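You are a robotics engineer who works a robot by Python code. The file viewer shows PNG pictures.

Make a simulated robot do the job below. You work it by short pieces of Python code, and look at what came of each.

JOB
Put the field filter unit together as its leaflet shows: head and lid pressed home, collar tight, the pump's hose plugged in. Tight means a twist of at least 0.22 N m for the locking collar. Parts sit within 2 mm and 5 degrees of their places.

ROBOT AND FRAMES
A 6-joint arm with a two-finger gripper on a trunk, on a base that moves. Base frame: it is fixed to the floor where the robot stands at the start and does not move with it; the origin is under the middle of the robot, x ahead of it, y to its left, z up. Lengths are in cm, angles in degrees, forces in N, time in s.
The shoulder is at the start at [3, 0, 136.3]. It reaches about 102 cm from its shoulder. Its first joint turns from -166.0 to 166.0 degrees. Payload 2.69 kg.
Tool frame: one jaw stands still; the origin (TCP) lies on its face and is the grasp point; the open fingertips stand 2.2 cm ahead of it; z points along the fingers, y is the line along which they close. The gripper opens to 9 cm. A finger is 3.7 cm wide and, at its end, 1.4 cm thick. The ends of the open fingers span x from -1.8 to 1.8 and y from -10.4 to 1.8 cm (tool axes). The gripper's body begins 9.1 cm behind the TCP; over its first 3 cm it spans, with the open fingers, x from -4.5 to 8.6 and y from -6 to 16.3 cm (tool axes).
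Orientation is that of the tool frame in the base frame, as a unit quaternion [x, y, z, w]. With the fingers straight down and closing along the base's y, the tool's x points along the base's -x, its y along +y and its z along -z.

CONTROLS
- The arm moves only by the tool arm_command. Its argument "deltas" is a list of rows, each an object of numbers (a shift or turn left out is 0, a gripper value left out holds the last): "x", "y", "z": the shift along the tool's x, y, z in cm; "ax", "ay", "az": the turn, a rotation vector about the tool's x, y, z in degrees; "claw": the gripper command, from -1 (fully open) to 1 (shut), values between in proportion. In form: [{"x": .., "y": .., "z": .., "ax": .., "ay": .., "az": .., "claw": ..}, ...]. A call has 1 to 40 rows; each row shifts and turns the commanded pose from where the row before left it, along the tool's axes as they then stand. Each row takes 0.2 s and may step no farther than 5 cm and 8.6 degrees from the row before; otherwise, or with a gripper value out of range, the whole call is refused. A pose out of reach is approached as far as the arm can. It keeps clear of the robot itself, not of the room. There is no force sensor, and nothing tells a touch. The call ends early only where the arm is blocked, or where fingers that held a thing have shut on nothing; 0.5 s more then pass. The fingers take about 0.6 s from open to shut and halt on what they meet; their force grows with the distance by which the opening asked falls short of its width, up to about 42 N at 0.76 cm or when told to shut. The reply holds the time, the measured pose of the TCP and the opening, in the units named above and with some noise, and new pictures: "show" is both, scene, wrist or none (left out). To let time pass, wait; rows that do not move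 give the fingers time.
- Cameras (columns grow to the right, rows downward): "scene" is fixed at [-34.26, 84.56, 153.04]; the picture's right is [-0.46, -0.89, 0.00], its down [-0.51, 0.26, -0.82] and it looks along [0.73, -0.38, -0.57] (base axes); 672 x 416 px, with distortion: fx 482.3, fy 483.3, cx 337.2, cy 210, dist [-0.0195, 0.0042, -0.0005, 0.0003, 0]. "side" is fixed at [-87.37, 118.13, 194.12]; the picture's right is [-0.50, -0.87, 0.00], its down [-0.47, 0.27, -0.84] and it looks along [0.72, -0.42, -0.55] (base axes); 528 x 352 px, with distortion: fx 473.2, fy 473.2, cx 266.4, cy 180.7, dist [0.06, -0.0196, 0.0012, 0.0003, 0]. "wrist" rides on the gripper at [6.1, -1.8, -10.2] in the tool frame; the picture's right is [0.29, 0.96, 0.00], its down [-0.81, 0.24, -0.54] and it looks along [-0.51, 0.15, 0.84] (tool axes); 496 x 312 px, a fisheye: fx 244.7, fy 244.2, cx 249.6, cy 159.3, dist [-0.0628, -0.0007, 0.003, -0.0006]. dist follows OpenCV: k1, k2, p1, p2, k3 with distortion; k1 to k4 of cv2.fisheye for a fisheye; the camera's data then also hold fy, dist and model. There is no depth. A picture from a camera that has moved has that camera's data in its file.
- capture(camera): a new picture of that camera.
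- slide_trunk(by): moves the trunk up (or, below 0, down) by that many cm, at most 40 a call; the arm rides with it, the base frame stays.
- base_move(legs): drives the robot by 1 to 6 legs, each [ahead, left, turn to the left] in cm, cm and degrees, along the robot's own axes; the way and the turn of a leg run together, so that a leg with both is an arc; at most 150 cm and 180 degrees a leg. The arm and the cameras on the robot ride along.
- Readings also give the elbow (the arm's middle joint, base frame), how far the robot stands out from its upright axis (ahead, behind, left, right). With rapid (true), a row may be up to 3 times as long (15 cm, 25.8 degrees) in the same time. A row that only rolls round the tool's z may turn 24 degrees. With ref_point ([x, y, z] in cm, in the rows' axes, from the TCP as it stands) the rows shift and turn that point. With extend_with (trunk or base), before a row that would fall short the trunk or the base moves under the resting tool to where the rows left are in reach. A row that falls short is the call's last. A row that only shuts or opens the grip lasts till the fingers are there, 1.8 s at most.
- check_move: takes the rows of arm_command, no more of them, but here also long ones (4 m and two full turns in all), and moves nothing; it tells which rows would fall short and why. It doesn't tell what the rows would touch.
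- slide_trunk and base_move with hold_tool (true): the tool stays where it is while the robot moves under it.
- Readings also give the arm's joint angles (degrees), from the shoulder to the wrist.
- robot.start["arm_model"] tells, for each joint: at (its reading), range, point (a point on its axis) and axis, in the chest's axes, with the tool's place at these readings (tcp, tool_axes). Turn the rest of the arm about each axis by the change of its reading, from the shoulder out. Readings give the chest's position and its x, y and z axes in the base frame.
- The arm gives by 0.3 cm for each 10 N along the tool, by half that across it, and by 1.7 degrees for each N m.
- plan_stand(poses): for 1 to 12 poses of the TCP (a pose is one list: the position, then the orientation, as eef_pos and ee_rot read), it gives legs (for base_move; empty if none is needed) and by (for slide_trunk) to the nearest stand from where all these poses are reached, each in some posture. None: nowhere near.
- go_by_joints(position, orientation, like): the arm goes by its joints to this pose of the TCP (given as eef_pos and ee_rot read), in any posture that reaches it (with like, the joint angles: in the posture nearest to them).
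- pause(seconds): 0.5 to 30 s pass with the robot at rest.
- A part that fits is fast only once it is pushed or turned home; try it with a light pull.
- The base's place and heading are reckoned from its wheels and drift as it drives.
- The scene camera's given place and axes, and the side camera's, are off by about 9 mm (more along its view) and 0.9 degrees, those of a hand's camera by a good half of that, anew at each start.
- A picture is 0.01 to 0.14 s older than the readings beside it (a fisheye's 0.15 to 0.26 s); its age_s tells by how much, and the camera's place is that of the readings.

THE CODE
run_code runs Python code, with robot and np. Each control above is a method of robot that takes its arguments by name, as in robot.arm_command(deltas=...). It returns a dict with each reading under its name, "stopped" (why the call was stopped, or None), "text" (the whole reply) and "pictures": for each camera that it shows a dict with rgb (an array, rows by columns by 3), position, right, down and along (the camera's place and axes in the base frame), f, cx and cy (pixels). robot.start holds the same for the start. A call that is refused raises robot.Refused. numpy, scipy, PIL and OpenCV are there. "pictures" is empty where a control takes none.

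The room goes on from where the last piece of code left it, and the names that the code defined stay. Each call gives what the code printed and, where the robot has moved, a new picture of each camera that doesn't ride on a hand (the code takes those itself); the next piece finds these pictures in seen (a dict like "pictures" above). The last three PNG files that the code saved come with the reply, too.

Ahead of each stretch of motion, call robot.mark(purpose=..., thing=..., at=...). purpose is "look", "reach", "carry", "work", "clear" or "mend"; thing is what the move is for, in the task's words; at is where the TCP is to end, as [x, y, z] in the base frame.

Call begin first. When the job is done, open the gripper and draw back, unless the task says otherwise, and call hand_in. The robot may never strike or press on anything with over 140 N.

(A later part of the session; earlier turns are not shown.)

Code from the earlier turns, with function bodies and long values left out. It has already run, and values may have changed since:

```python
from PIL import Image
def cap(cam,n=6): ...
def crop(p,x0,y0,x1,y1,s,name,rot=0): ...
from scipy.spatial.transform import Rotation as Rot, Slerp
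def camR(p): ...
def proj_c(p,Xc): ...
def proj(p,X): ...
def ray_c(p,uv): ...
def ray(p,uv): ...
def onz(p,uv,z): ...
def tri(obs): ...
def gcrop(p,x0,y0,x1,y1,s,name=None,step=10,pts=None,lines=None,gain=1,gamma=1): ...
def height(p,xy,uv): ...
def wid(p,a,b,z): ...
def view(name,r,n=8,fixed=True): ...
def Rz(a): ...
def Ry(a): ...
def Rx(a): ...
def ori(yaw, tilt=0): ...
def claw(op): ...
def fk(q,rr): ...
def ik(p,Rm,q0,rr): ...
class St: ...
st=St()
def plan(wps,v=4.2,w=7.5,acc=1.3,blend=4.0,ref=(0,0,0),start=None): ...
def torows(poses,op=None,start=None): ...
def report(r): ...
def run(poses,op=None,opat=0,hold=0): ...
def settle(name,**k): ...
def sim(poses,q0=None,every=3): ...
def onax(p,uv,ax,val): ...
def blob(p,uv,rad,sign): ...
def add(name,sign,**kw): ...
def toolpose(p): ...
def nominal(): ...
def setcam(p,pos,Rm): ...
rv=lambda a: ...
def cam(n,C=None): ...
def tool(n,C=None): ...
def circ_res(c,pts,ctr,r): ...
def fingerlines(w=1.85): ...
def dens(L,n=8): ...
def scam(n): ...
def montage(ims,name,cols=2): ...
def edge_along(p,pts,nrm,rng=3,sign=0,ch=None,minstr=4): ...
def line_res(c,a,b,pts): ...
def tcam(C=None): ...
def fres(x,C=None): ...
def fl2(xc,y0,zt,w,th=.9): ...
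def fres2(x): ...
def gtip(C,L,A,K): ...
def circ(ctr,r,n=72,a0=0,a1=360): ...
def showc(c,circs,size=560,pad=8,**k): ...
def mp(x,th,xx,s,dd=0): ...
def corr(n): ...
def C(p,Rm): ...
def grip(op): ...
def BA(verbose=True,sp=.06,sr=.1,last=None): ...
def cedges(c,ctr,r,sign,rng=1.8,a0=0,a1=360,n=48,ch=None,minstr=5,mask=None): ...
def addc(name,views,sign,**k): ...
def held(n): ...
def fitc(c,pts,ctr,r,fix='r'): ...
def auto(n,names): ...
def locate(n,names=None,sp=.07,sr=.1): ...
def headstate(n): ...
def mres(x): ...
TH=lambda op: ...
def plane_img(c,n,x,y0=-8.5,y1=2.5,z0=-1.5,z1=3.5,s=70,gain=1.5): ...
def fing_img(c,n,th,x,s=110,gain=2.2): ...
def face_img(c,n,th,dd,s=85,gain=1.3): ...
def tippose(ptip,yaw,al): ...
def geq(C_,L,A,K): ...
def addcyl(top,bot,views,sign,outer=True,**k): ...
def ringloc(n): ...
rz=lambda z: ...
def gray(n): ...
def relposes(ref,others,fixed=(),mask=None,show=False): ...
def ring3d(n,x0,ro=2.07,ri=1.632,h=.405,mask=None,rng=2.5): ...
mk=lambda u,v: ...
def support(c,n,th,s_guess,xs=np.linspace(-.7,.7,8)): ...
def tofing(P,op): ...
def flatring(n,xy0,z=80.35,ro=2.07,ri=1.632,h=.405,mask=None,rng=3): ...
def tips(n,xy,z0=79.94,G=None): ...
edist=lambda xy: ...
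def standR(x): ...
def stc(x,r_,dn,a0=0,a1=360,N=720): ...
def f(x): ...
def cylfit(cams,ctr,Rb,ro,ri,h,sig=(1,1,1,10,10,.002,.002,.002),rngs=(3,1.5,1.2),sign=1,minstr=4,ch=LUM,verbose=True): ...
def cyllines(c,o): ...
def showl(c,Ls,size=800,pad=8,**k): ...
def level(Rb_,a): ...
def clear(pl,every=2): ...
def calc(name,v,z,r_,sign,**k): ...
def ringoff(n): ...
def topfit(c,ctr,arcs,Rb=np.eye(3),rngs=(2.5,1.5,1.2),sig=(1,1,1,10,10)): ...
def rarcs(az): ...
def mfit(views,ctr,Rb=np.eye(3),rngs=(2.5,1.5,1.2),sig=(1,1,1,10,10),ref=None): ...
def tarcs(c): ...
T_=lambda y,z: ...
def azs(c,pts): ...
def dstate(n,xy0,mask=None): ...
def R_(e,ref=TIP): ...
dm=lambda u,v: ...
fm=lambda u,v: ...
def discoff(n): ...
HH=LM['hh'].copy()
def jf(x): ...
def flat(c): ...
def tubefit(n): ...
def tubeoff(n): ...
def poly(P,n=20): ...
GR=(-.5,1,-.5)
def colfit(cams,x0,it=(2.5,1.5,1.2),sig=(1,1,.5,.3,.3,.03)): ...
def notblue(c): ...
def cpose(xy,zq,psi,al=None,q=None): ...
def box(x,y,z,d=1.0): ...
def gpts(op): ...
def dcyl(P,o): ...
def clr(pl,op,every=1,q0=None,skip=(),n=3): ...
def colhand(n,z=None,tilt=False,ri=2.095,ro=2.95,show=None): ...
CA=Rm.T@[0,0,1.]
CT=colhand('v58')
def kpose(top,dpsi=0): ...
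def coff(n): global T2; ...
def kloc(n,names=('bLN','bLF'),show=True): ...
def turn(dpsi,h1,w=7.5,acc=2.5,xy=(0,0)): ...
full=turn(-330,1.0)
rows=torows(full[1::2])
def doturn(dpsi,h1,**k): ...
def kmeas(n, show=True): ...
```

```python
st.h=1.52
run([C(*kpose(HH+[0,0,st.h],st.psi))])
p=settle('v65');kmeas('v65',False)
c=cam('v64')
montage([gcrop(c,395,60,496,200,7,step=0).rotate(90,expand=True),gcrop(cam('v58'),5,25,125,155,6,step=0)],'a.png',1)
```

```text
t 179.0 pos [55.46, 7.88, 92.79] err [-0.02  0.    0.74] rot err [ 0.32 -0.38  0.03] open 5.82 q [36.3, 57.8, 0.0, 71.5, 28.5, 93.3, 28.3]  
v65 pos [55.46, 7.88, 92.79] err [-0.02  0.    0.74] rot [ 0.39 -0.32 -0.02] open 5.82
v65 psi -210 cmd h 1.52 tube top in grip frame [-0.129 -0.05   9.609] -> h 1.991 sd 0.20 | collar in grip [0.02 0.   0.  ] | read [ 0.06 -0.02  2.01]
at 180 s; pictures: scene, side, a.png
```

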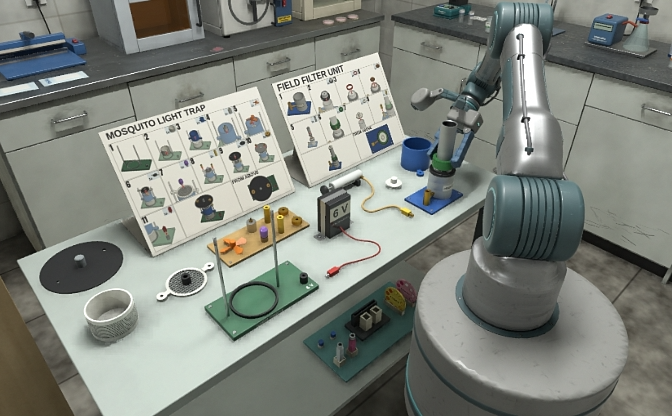

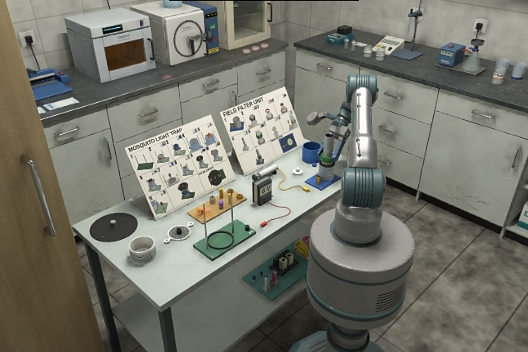

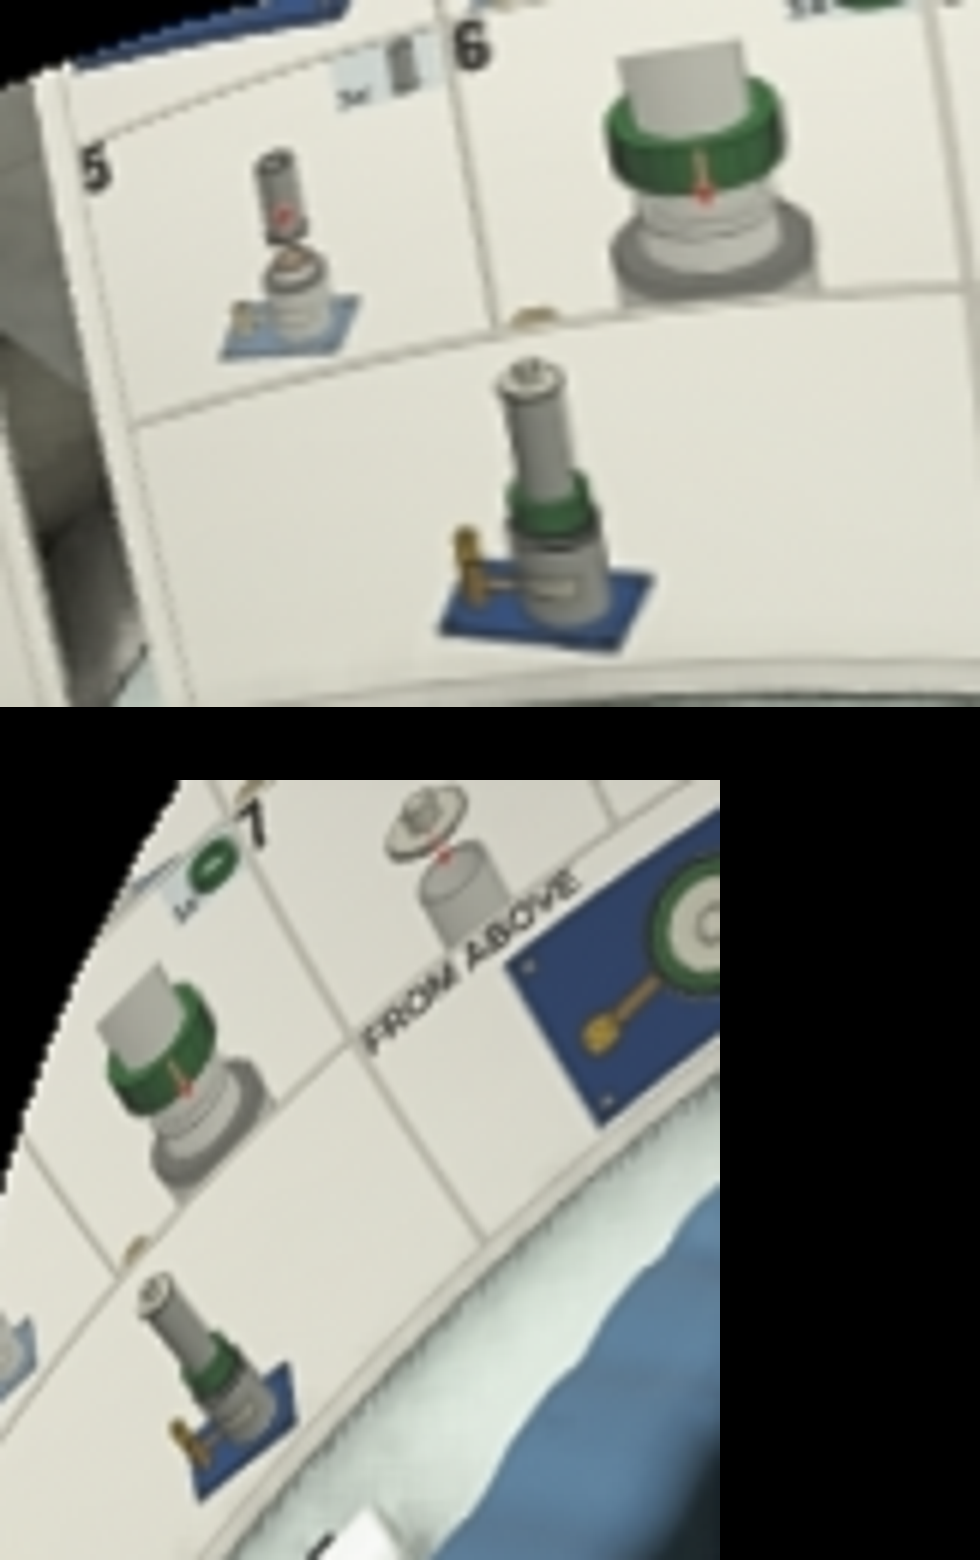

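```python
st.h=1.7
doturn(-123,1.72)
p=settle('v66');kmeas('v66')
gcrop(scam('v66'),410,100,490,200,9,name='b.png',step=0)
```

```text
t 183.6 pos [51.78, 4.43, 92.58] err [-0.1   0.08  0.33] rot err [ 0.18 -0.34  0.18] open 5.82 q [35.7, 29.9, 0.0, 137.8, 157.3, 38.6, 5.8]  
v66 pos [51.78, 4.43, 92.58] err [-0.1   0.08  0.33] rot [ 0.15 -0.56  0.23] open 5.82
v66 psi -333 cmd h 1.72 tube top in grip frame [-0.062 -0.047  9.684] -> h 1.916 sd 0.18 | collar in grip [ 0.01 -0.01  0.  ] | read [-0.05 -0.03  1.86]
at 184 s; pictures: scene, side, a.png, b.png
```

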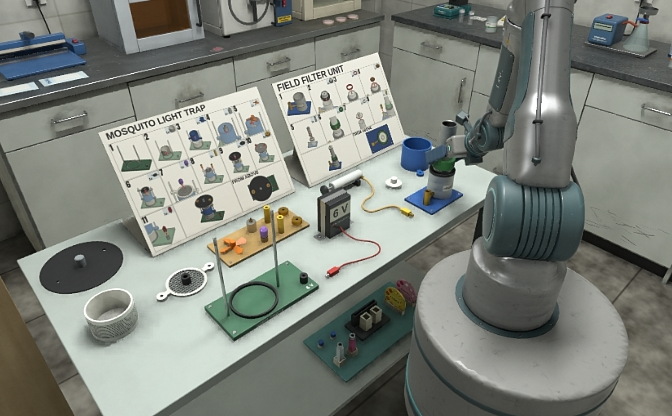

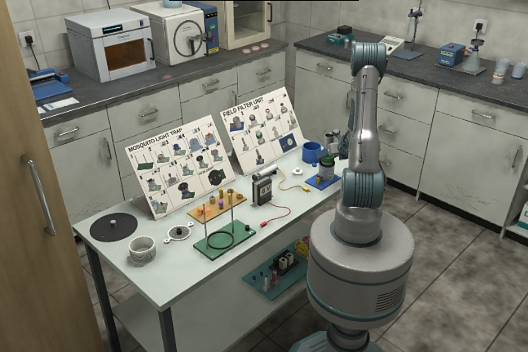

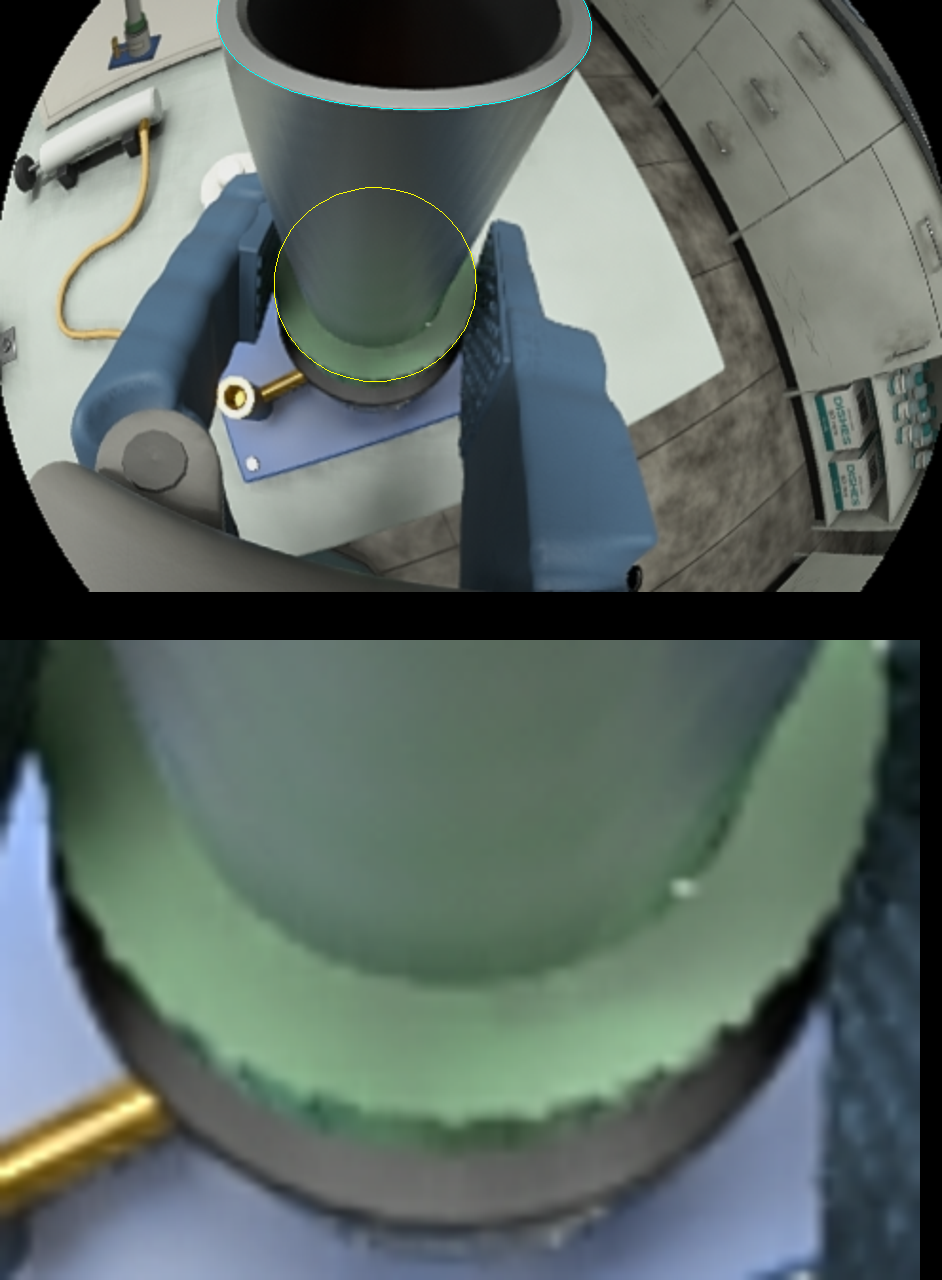

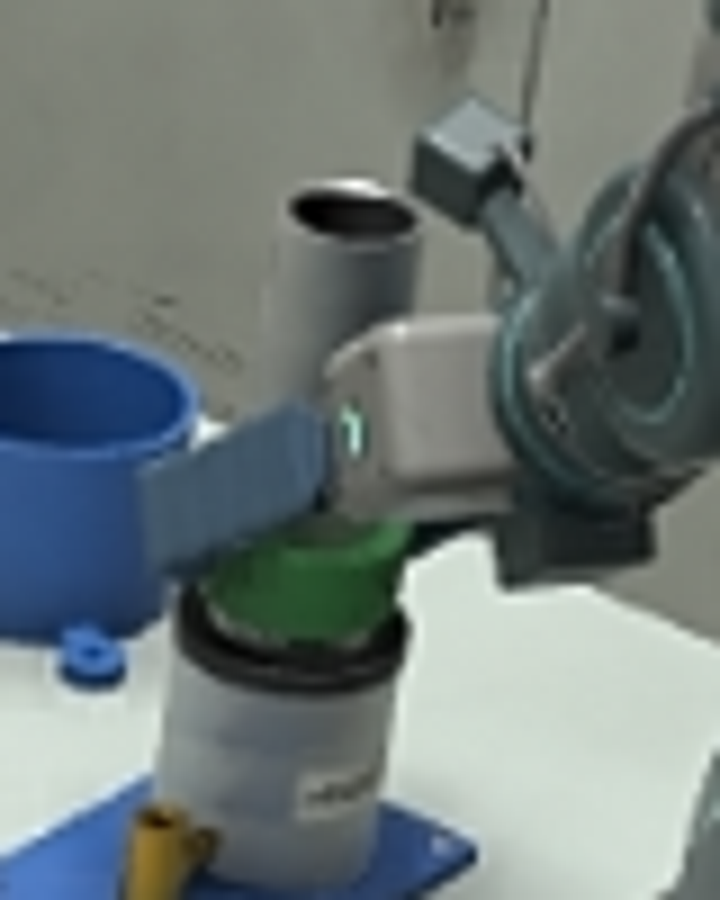

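```python
def rewind(psi1,h,off=.5,w=8.4,acc=3):
    dpsi=psi1-st.psi;n=1
    while True:
        k=np.arange(n);sp=np.minimum(w,np.minimum((k+.5)*acc,(n-k-.5)*acc))
        if sp.sum()>=abs(dpsi):break
        n+=1
    f=np.cumsum(sp)/sp.sum();out=[]
    for i,a in enumerate(f):
        p_,Rm=kpose(HH+[0,0,h],st.psi+dpsi*a);o=off*min(1,(i+1)/1.5,(n-1-i)/2.5)+(.06 if i==n-1 else 0)
        out.append(C(p_+Rm[:,1]*o,Rm))
    return out
pl=rewind(0,1.75);clr(pl,7.0,every=10,n=4)
grip(7.0)
run(pl)
p=settle('v67');kmeas('v67')
```

```text
0 [51.9  4.  92.3] [ 36.  31. 136. 155.  38.   6.]  [(0.8, 'fix', 'boss'), (0.8, 'fix', 'flask'), (0.9, 'mov', 'tube'), (1.2, 'fix', 'tube')]
10 [55.7  5.5 92.3] [44. 48. 94. 52. 68. 40.]  [(0.8, 'fix', 'flask'), (0.8, 'mov', 'tube'), (1.0, 'fix', 'boss'), (1.1, 'mov', 'boss')]
20 [54.6  9.9 92.3] [ 26.  64.  59.   7. 107.   8.]  [(0.8, 'fix', 'flask'), (0.9, 'fix', 'boss'), (0.9, 'mov', 'tube'), (1.2, 'mov', 'boss')]
30 [50.2  9.3 92.3] [  8.  47.  96. -41.  76. -31.]  [(0.8, 'fix', 'flask'), (0.9, 'fix', 'boss'), (0.9, 'mov', 'tube'), (1.2, 'fix', 'tube')]
40 [50.2  5.  92.3] [  19.   31.  137. -141.   40.  -11.]  [(0.8, 'fix', 'boss'), (0.8, 'fix', 'flask'), (0.9, 'mov', 'tube'), (1.1, 'mov', 'flask')]
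42 [50.7  5.  92.3] [  21.   30.  138. -151.   39.   -8.]  [(0.5, 'fix', 'boss'), (0.8, 'fix', 'flask'), (0.9, 'fix', 'tube'), (1.2, 'mov', 'tube')]
t 184.8 pos [51.78, 4.43, 92.54] err [-0.1   0.08  0.29] rot err [ 0.21 -0.09 -0.07] open 6.99 q [35.4, 29.8, 0.0, 137.7, 158.0, 38.0, 5.6]  
t 194.3 pos [50.75, 5.09, 92.21] err [ 0.06  0.1  -0.07] rot err [0.07 0.   0.03] open 6.99 q [21.4, 29.7, 0.0, 139.3, -151.6, 40.0, -7.6]  
v67 pos [50.74, 5.09, 92.21] err [ 0.05  0.1  -0.07] rot [-0.06 -0.12 -0.05] open 6.99
v67 psi -333 cmd h 1.72 tube top in grip frame [-0.014 -0.004  9.929] -> h 1.671 sd 0.25 | collar in grip [ 0.06 -0.05  0.  ] | read [-0.01 -0.03  1.56]
at 195 s; pictures: scene, side, a.png
```

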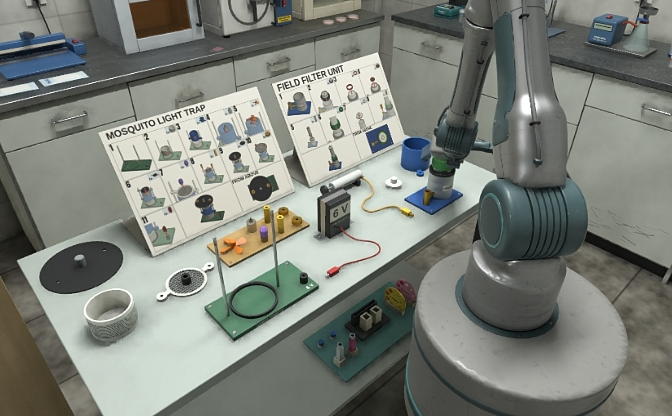

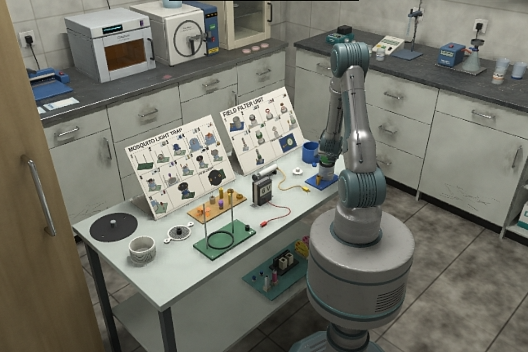

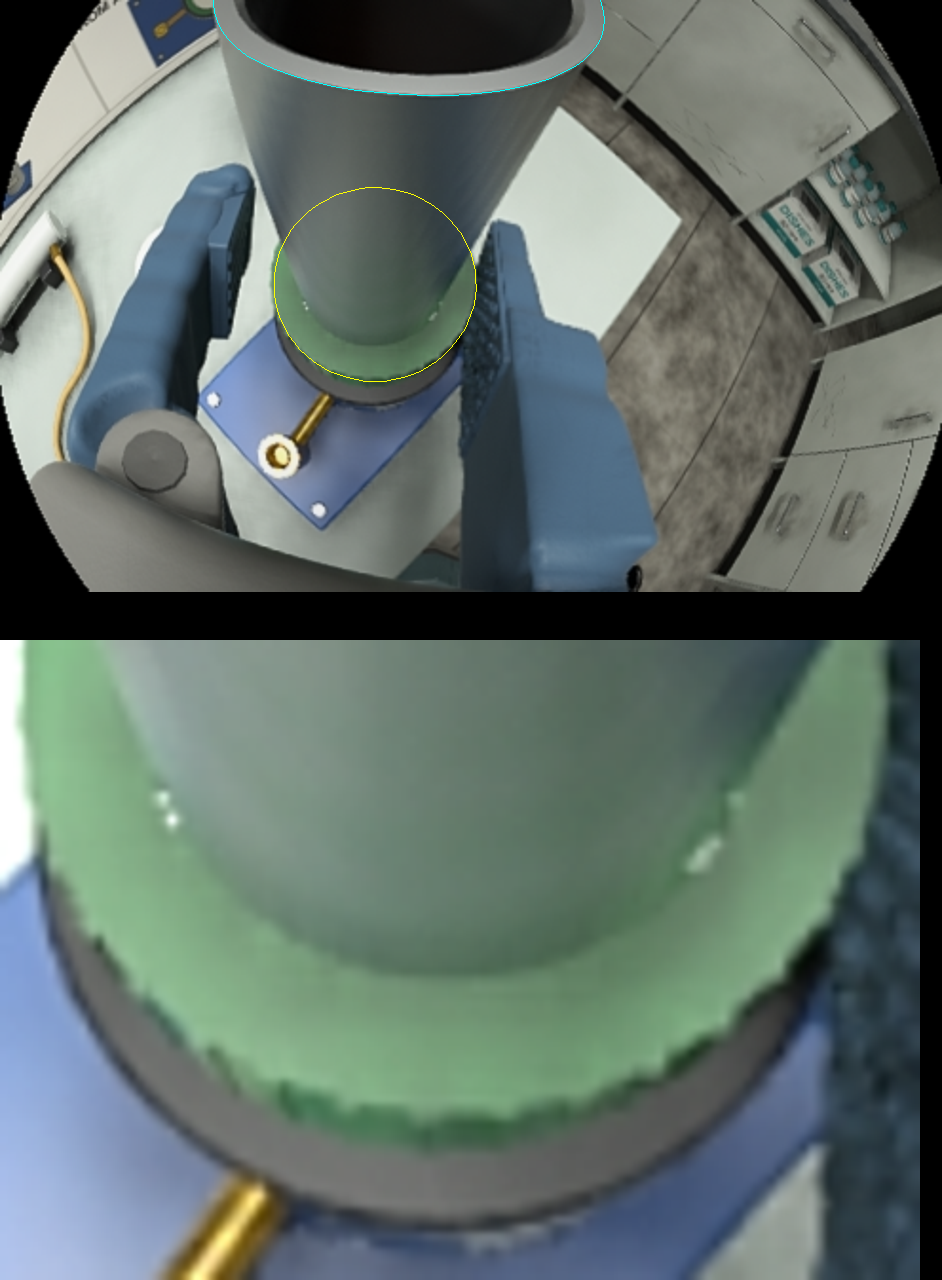

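```python
st.psi=0;st.h=1.75
grip(5.53)
p=settle('v68');kmeas('v68',False)
doturn(-60,1.66)
p=settle('v69');kmeas('v69')
```

```text
t 195.3 pos [50.72, 5.23, 92.29] err [0.03 0.24 0.01] rot err [-0.03  0.04 -0.02] open 5.82 q [21.4, 29.5, 0.0, 139.2, -151.5, 39.8, -7.7]  
v68 pos [50.72, 5.24, 92.29] err [0.03 0.25 0.01] rot [-0.05 -0.06 -0.01] open 5.82
v68 psi 0 cmd h 1.75 tube top in grip frame [0.018 0.065 9.857] -> h 1.743 sd 0.27 | collar in grip [0.08 0.02 0.  ] | read [0.03 0.06 1.65]
t 198.5 pos [49.94, 7.91, 92.41] err [-0.    0.12  0.22] rot err [ 0.09 -0.02 -0.21] open 5.82 q [5.9, 39.3, 0.0, 113.6, -62.2, 58.9, -32.3]  
v69 pos [49.94, 7.91, 92.41] err [-0.    0.12  0.22] rot [ 0.04 -0.01 -0.04] open 5.82
v69 psi -60 cmd h 1.66 tube top in grip frame [-0.07   0.109  9.914] -> h 1.686 sd 0.16 | collar in grip [0.08 0.02 0.  ] | read [-0.01  0.08  1.68]
at 199 s; pictures: scene, side, a.png
```

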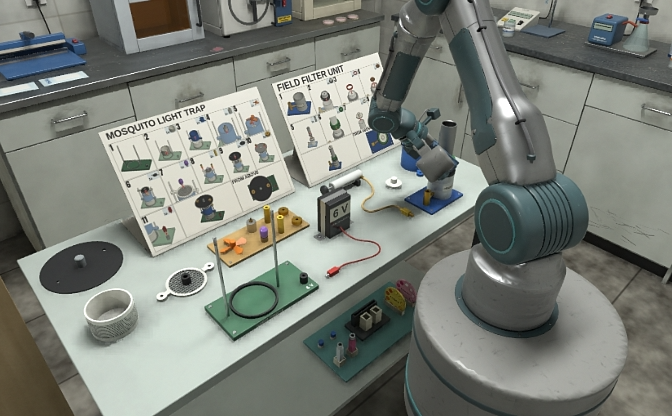

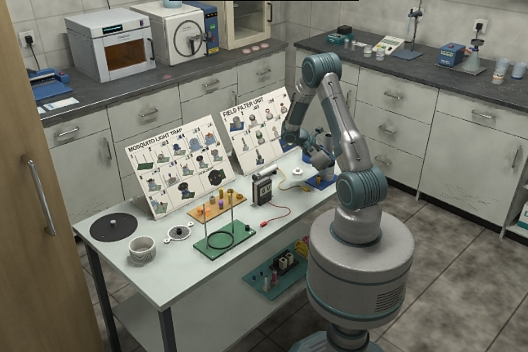

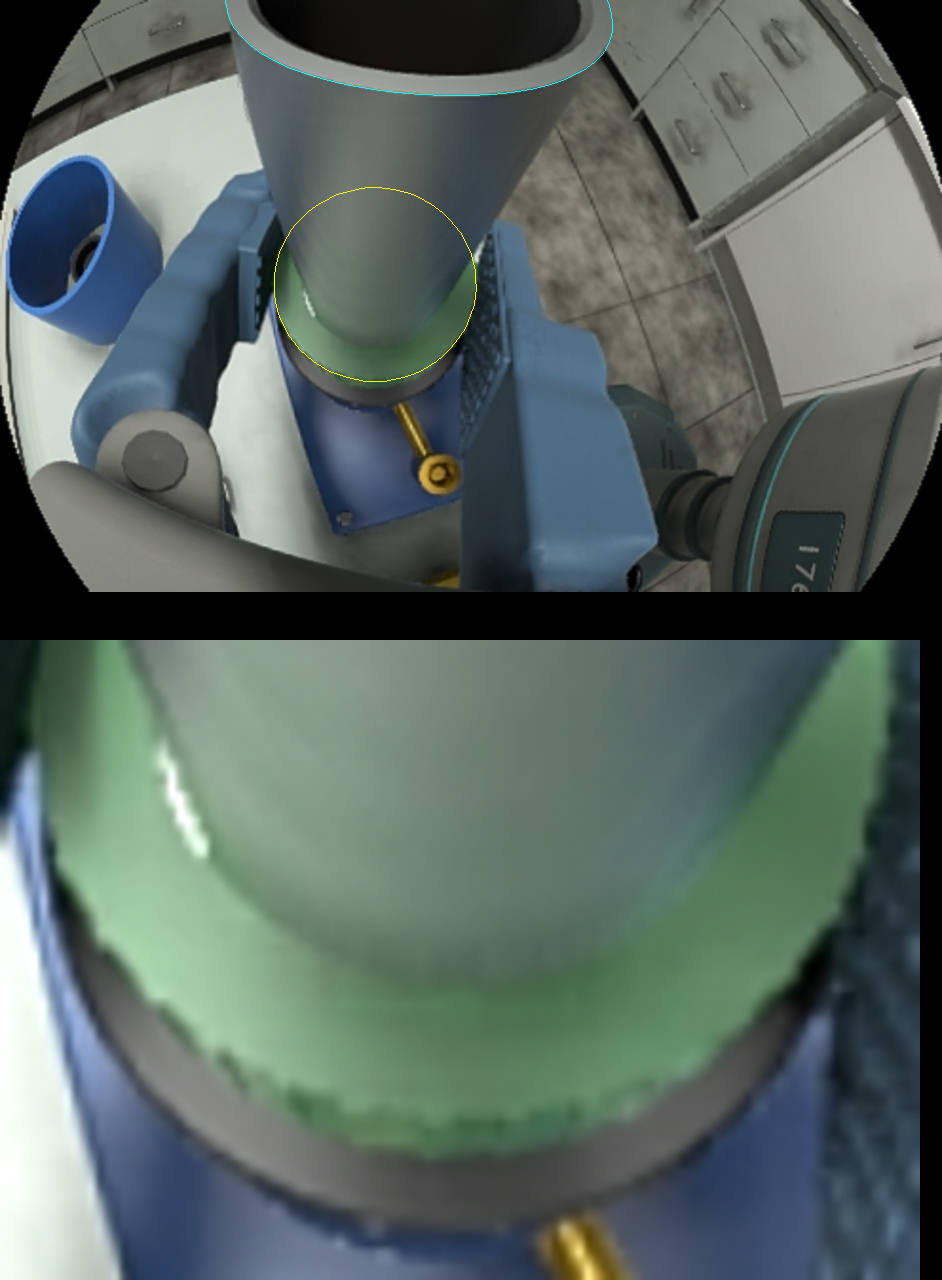

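```python
nv=70
def twist(): return np.degrees(Rot.from_matrix(st.mR@st.R.T).as_rotvec())[2]
while st.psi>-300:
    doturn(-60,st.h-.037)
    n='v%d'%nv;nv+=1;p=settle(n);kmeas(n)
    if twist()>.4 or np.linalg.norm((st.mp-st.p)[:2])>.25:break
gcrop(scam(n),410,100,490,200,9,name='b.png',step=0)
```

```text
t 201.5 pos [51.87, 9.95, 92.45] err [-0.07  0.1   0.29] rot err [0.22 0.03 0.21] open 5.82 q [13.8, 55.4, 0.0, 77.2, -22.1, 93.3, -21.6]  
v70 pos [51.87, 9.95, 92.45] err [-0.07  0.1   0.29] rot [0.19 0.16 0.14] open 5.82
v70 psi -120 cmd h 1.623 tube top in grip frame [-0.18   0.07   9.958] -> h 1.642 sd 0.20 | collar in grip [0.08 0.02 0.  ] | read [-0.06  0.05  1.61]
t 204.6 pos [54.72, 9.29, 92.33] err [-0.    0.14  0.21] rot err [ 0.08 -0.25  0.18] open 5.82 q [28.8, 62.2, 0.0, 62.4, 12.5, 103.8, 13.0]  
v71 pos [54.72, 9.28, 92.33] err [-0.    0.13  0.21] rot [ 0.24 -0.22  0.04] open 5.82
v71 psi -180 cmd h 1.586 tube top in grip frame [-0.151  0.004  9.991] -> h 1.609 sd 0.19 | collar in grip [0.1  0.02 0.  ] | read [0.02 0.   1.59]
t 207.5 pos [55.41, 6.48, 92.2] err [-0.1   0.09  0.12] rot err [ 0.15 -0.33  0.03] open 5.82 q [42.6, 50.5, 0.0, 88.1, 44.2, 75.7, 36.6]  
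v72 pos [55.41, 6.48, 92.2] err [-0.1   0.09  0.12] rot [ 0.17 -0.32  0.05] open 5.82
v72 psi -240 cmd h 1.5490000000000002 tube top in grip frame [-0.111 -0.044 10.013] -> h 1.587 sd 0.17 | collar in grip [0.06 0.02 0.  ] | read [ 0.01 -0.    1.52]
t 210.5 pos [53.57, 4.4, 92.18] err [0.06 0.07 0.13] rot err [-0.   -0.22 -0.04] open 5.82 q [45.5, 35.0, 0.0, 124.5, 100.8, 42.7, 26.0]  
v73 pos [53.57, 4.4, 92.18] err [0.06 0.07 0.13] rot [ 0.11 -0.36 -0.2 ] open 5.82
v73 psi -300 cmd h 1.5120000000000002 tube top in grip frame [-0.038 -0.028 10.067] -> h 1.533 sd 0.31 | collar in grip [0.07 0.03 0.  ] | read [ 0.05 -0.01  1.5 ]
at 211 s; pictures: scene, side, a.png, b.png
```

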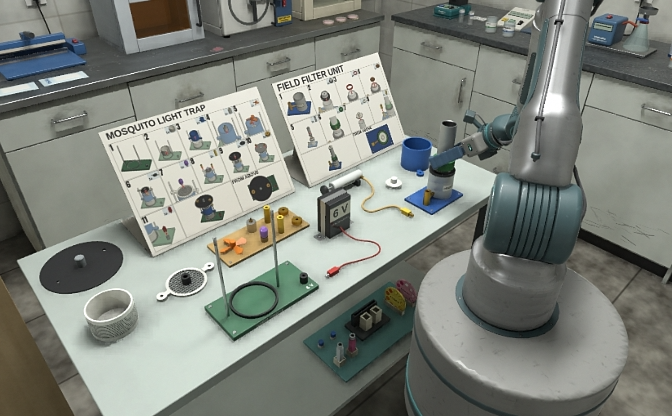

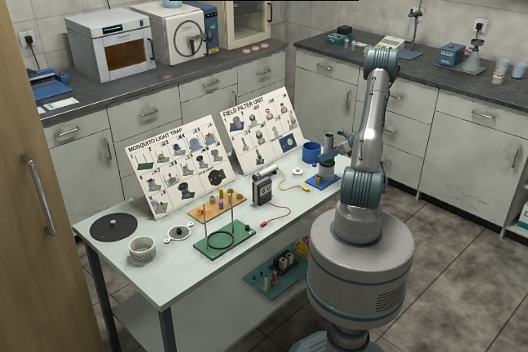

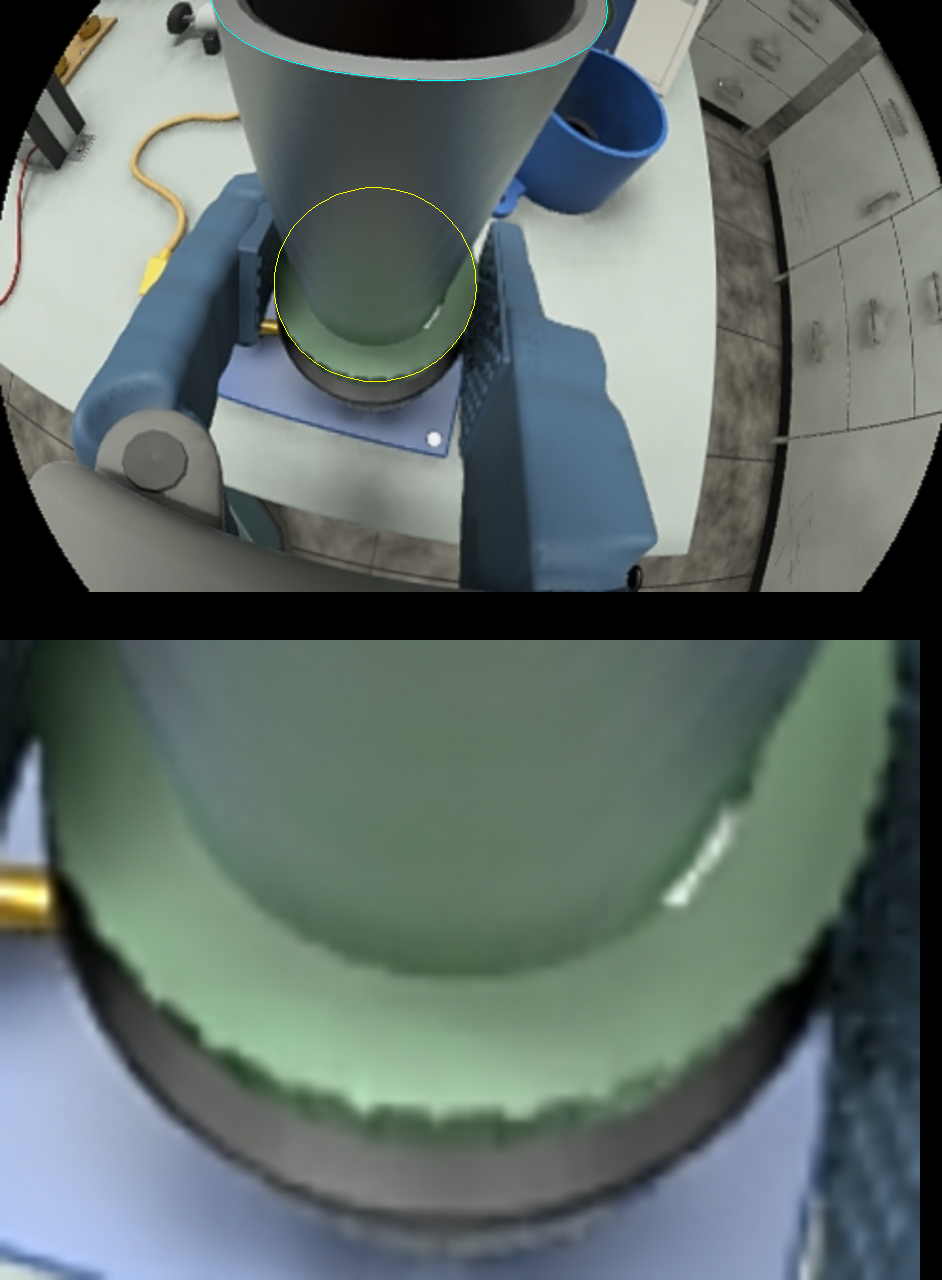

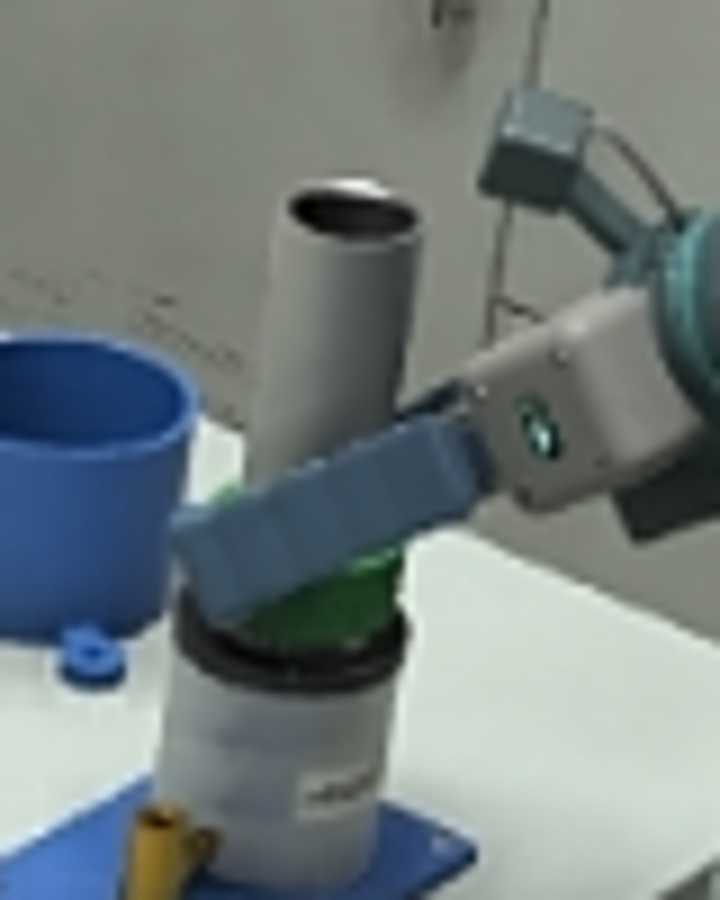

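```python
from scipy.ndimage import map_coordinates,gaussian_filter1d
def ribs(n,dz=0.17):
    c0=held(n);Fr=level(np.eye(3),CA);c=setcam(c0,Fr@(c0['position']-CT),Fr@camR(c0));d=c['position'];az=np.degrees(np.arctan2(d[1],d[0]))
    g=c['f32'][...,1] if c['f32'].ndim==3 else c['f32'];rows=[]
    for r_ in np.linspace(2.7,3.2,26):
        q=proj(c,circ([0.02,0.02,dz],r_,480,az-60,az+60));rows.append(map_coordinates(g,[q[:,1],q[:,0]],order=3))
    A=np.array(rows);return A
ims=[];sp=[]
names=['v61','v62','v63','v64','v66','v68','v69','v70','v71','v72','v73']
for n in names:
    A=ribs(n,0 if int(n[1:])<67 else .17);Hh=A-gaussian_filter1d(A,16,axis=1);s_=Hh[9:18].mean(0)
    Fq=np.fft.rfft(s_*np.hanning(len(s_)),1440);sp.append(Fq)
    ims.append(Image.fromarray(np.clip(128+Hh*8,0,255).astype(np.uint8)).resize((1200,70)).convert('RGB'))
montage(ims,'a.png',1)
sp=np.array(sp);k=20+np.abs(sp[:,20:100]).mean(0).argmax();print(k,np.round(np.abs(sp[:,k])),np.round(np.degrees(np.angle(sp[:,k]))))
```

```text
35 [903. 800. 941. 683. 897. 832. 562. 923. 334. 615. 953.] [ 14.  20.   7.   2.  -8. 106.  78.  69.  80.  70.  58.]
at 211 s; pictures: a.png
```

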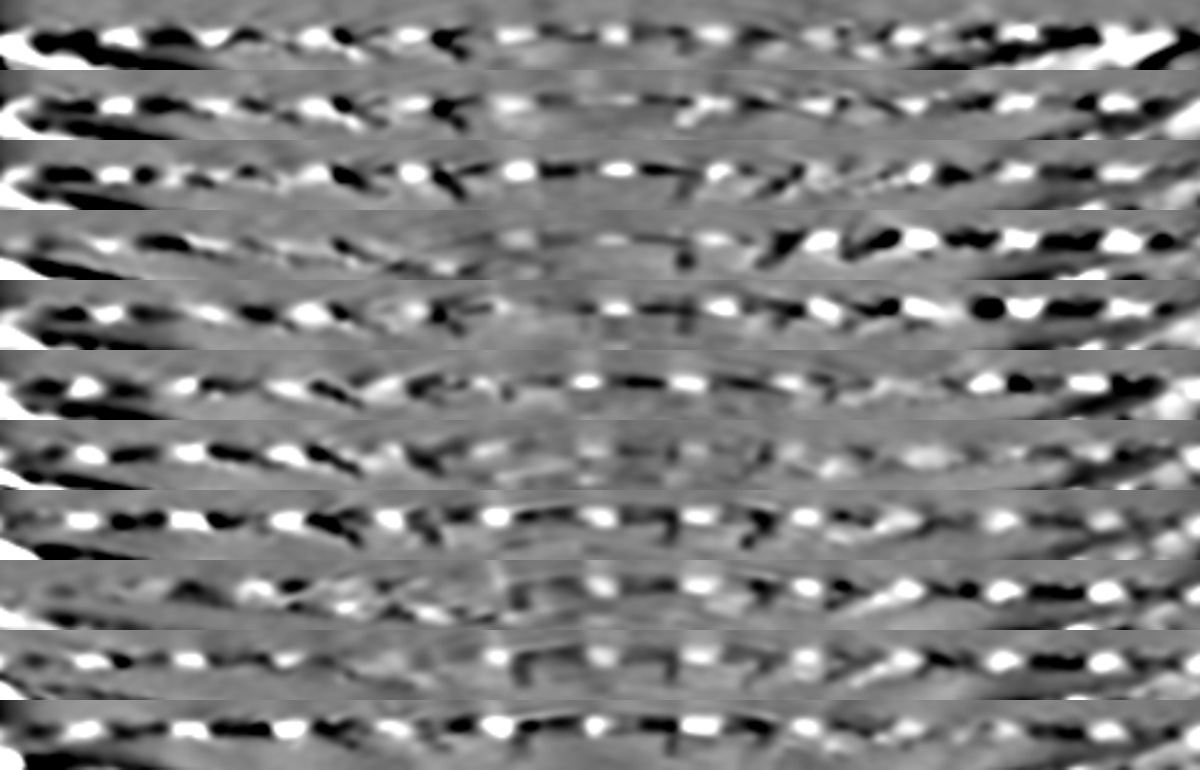

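```python
def phase(n,dz=.17):
    A=ribs(n,dz);Hh=A-gaussian_filter1d(A,16,axis=1);s_=Hh[9:18].mean(0);z=np.fft.rfft(s_*np.hanning(len(s_)),1440)[35];print(n,'rib amp %.0f phase %.0f'%(abs(z),np.degrees(np.angle(z))));return np.degrees(np.angle(z))
doturn(-34,st.h-.03)
p=settle('v74');kmeas('v74');phase('v74')
```

```text
t 212.9 pos [51.65, 4.54, 92.1] err [-0.18  0.17  0.08] rot err [ 0.08 -0.43 -0.01] open 5.82 q [34.9, 30.4, 0.0, 138.0, 160.2, 39.1, 4.7]  
v74 pos [51.65, 4.54, 92.11] err [-0.18  0.17  0.09] rot [ 0.07 -0.48 -0.  ] open 5.82
v74 psi -334 cmd h 1.4820000000000002 tube top in grip frame [-0.06  -0.007 10.087] -> h 1.513 sd 0.14 | collar in grip [0.01 0.01 0.  ] | read [-0.1   0.06  1.45]
v74 rib amp 791 phase 64
at 213 s; pictures: scene, side, a.png
```

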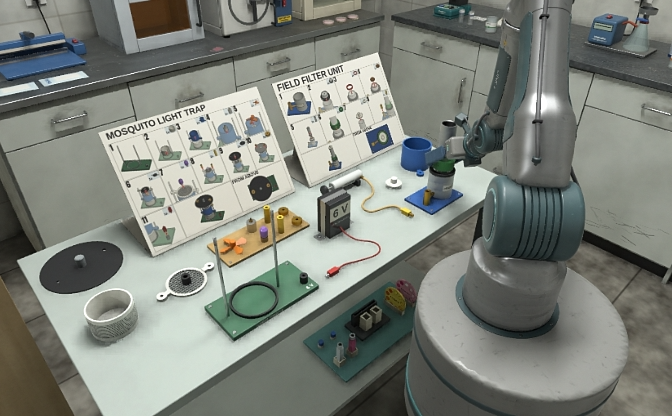

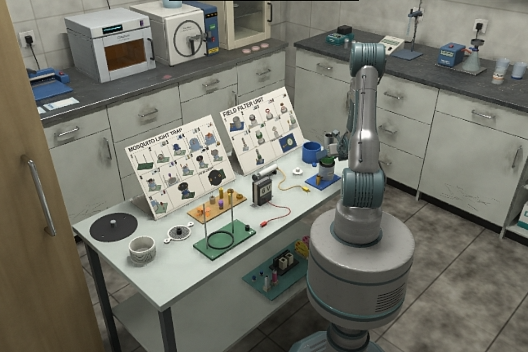

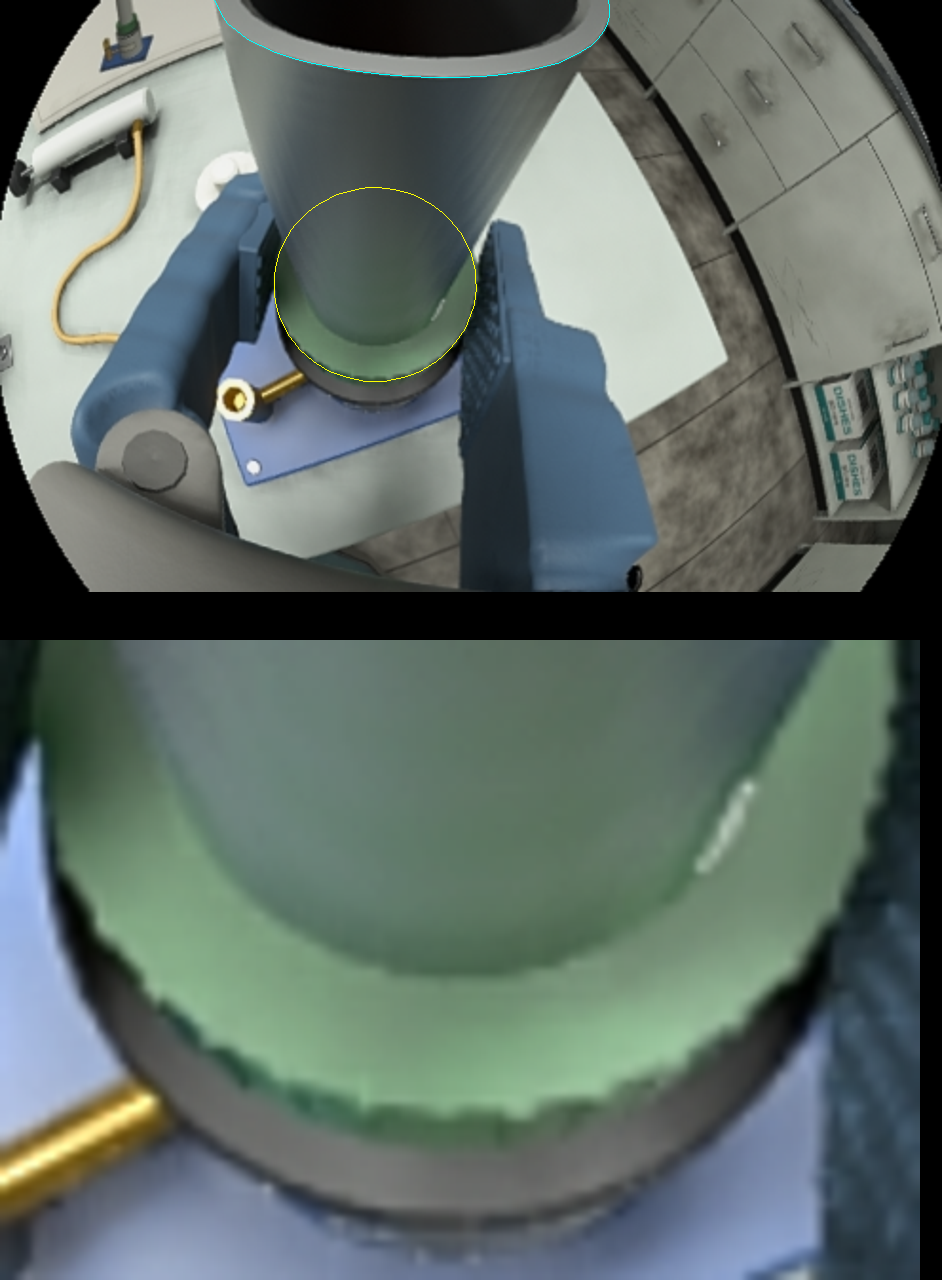

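```python
nv=75
def stroke(h0,psi0=0,segs=(-85,-85,-85,-79)):
    global nv,n
    pl=rewind(psi0,h0);grip(7.0);run(pl);st.psi=psi0;st.h=h0
    grip(5.53);n='v%d'%nv;nv+=1;settle(n);T=kmeas(n,False);ph0=phase(n,.03)
    st.h=min(h0,11.6-T[2])-.02
    for d in segs:
        doturn(d,st.h+d/360*.25,w=8.4,acc=3)
        n='v%d'%nv;nv+=1;settle(n);kmeas(n);ph=phase(n,.03);dph=(ph-ph0+180)%360-180;ph0=ph
        if twist()>.4 or np.linalg.norm((st.mp-st.p)[:2])>.3 or abs(dph)>45:print('STOP',dph);break
    gcrop(scam(n),410,100,490,200,9,name='b.png',step=0)
stroke(1.72)
```

```text
t 214.0 pos [51.84, 4.43, 91.97] err [ 0.01  0.06 -0.05] rot err [ 0.17 -0.18 -0.12] open 7.02 q [34.9, 30.5, 0.0, 138.0, 160.4, 39.0, 4.5]  
t 223.4 pos [50.56, 5.21, 92.44] err [-0.13  0.22  0.19] rot err [-0.15 -0.02  0.19] open 7.02 q [21.3, 29.5, 0.0, 139.4, -151.4, 40.0, -7.9]  
t 223.9 pos [50.64, 5.1, 92.35] err [-0.05  0.11  0.1 ] rot err [ 0.4  -0.13  0.06] open 5.81 q [21.6, 29.5, 0.0, 139.3, -152.1, 39.6, -7.1]  
v75 pos [50.64, 5.1, 92.35] err [-0.05  0.11  0.1 ] rot [ 0.37 -0.28  0.01] open 5.81
v75 psi 0 cmd h 1.72 tube top in grip frame [-0.011 -0.021  9.909] -> h 1.691 sd 0.32 | collar in grip [0.01 0.   0.  ] | read [-0.03  0.03  1.69]
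v75 rib amp 414 phase -109
t 227.3 pos [50.57, 9.02, 92.44] err [0.07 0.12 0.29] rot err [ 0.33 -0.05  0.29] open 5.81 q [7.5, 45.8, 0.0, 98.3, -42.5, 73.5, -31.7]  
v76 pos [50.57, 9.02, 92.44] err [0.07 0.12 0.29] rot [ 0.25 -0.07  0.07] open 5.81
v76 psi -85 cmd h 1.6117583072372512 tube top in grip frame [-0.179  0.085  9.945] -> h 1.655 sd 0.20 | collar in grip [-0.02 -0.01  0.  ] | read [0.04 0.08 1.65]
v76 rib amp 149 phase -150
t 230.9 pos [54.44, 9.52, 92.27] err [0.11 0.05 0.18] rot err [ 0.14 -0.32  0.17] open 5.81 q [26.1, 62.5, 0.0, 61.6, 6.7, 105.1, 6.8]  
v77 pos [54.44, 9.52, 92.27] err [0.11 0.05 0.18] rot [ 0.19 -0.25  0.22] open 5.81
v77 psi -170 cmd h 1.5527305294594735 tube top in grip frame [-0.218 -0.016  9.98 ] -> h 1.620 sd 0.31 | collar in grip [ 0.02 -0.    0.  ] | read [ 0.03 -0.02  1.62]
v77 rib amp 160 phase -128
t 234.3 pos [55.17, 5.6, 92.17] err [-0.06 -0.1   0.14] rot err [0.05 0.01 0.07] open 5.81 q [44.9, 46.3, 0.0, 97.3, 53.4, 66.2, 38.4]  
v78 pos [55.17, 5.6, 92.17] err [-0.06 -0.1   0.14] rot [-0.    0.02 -0.03] open 5.81
v78 psi -255 cmd h 1.4937027516816959 tube top in grip frame [-0.071 -0.111 10.048] -> h 1.552 sd 0.37 | collar in grip [0.01 0.01 0.  ] | read [-0.02 -0.13  1.51]
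v78 rib amp 393 phase -111
t 237.4 pos [51.74, 4.45, 92.1] err [-0.09  0.08  0.13] rot err [ 0.08 -0.43 -0.27] open 5.81 q [35.0, 30.5, 0.0, 138.1, 160.4, 39.3, 4.6]  
v79 pos [51.75, 4.46, 92.1] err [-0.08  0.09  0.13] rot [ 0.1  -0.54 -0.18] open 5.81
v79 psi -334 cmd h 1.4388416405705848 tube top in grip frame [-0.049 -0.018 10.113] -> h 1.487 sd 0.14 | collar in grip [0.04 0.01 0.  ] | read [-0.05  0.05  1.43]
v79 rib amp 1229 phase -60
STOP 50.607015144595096
at 238 s; pictures: scene, side, a.png, b.png
```

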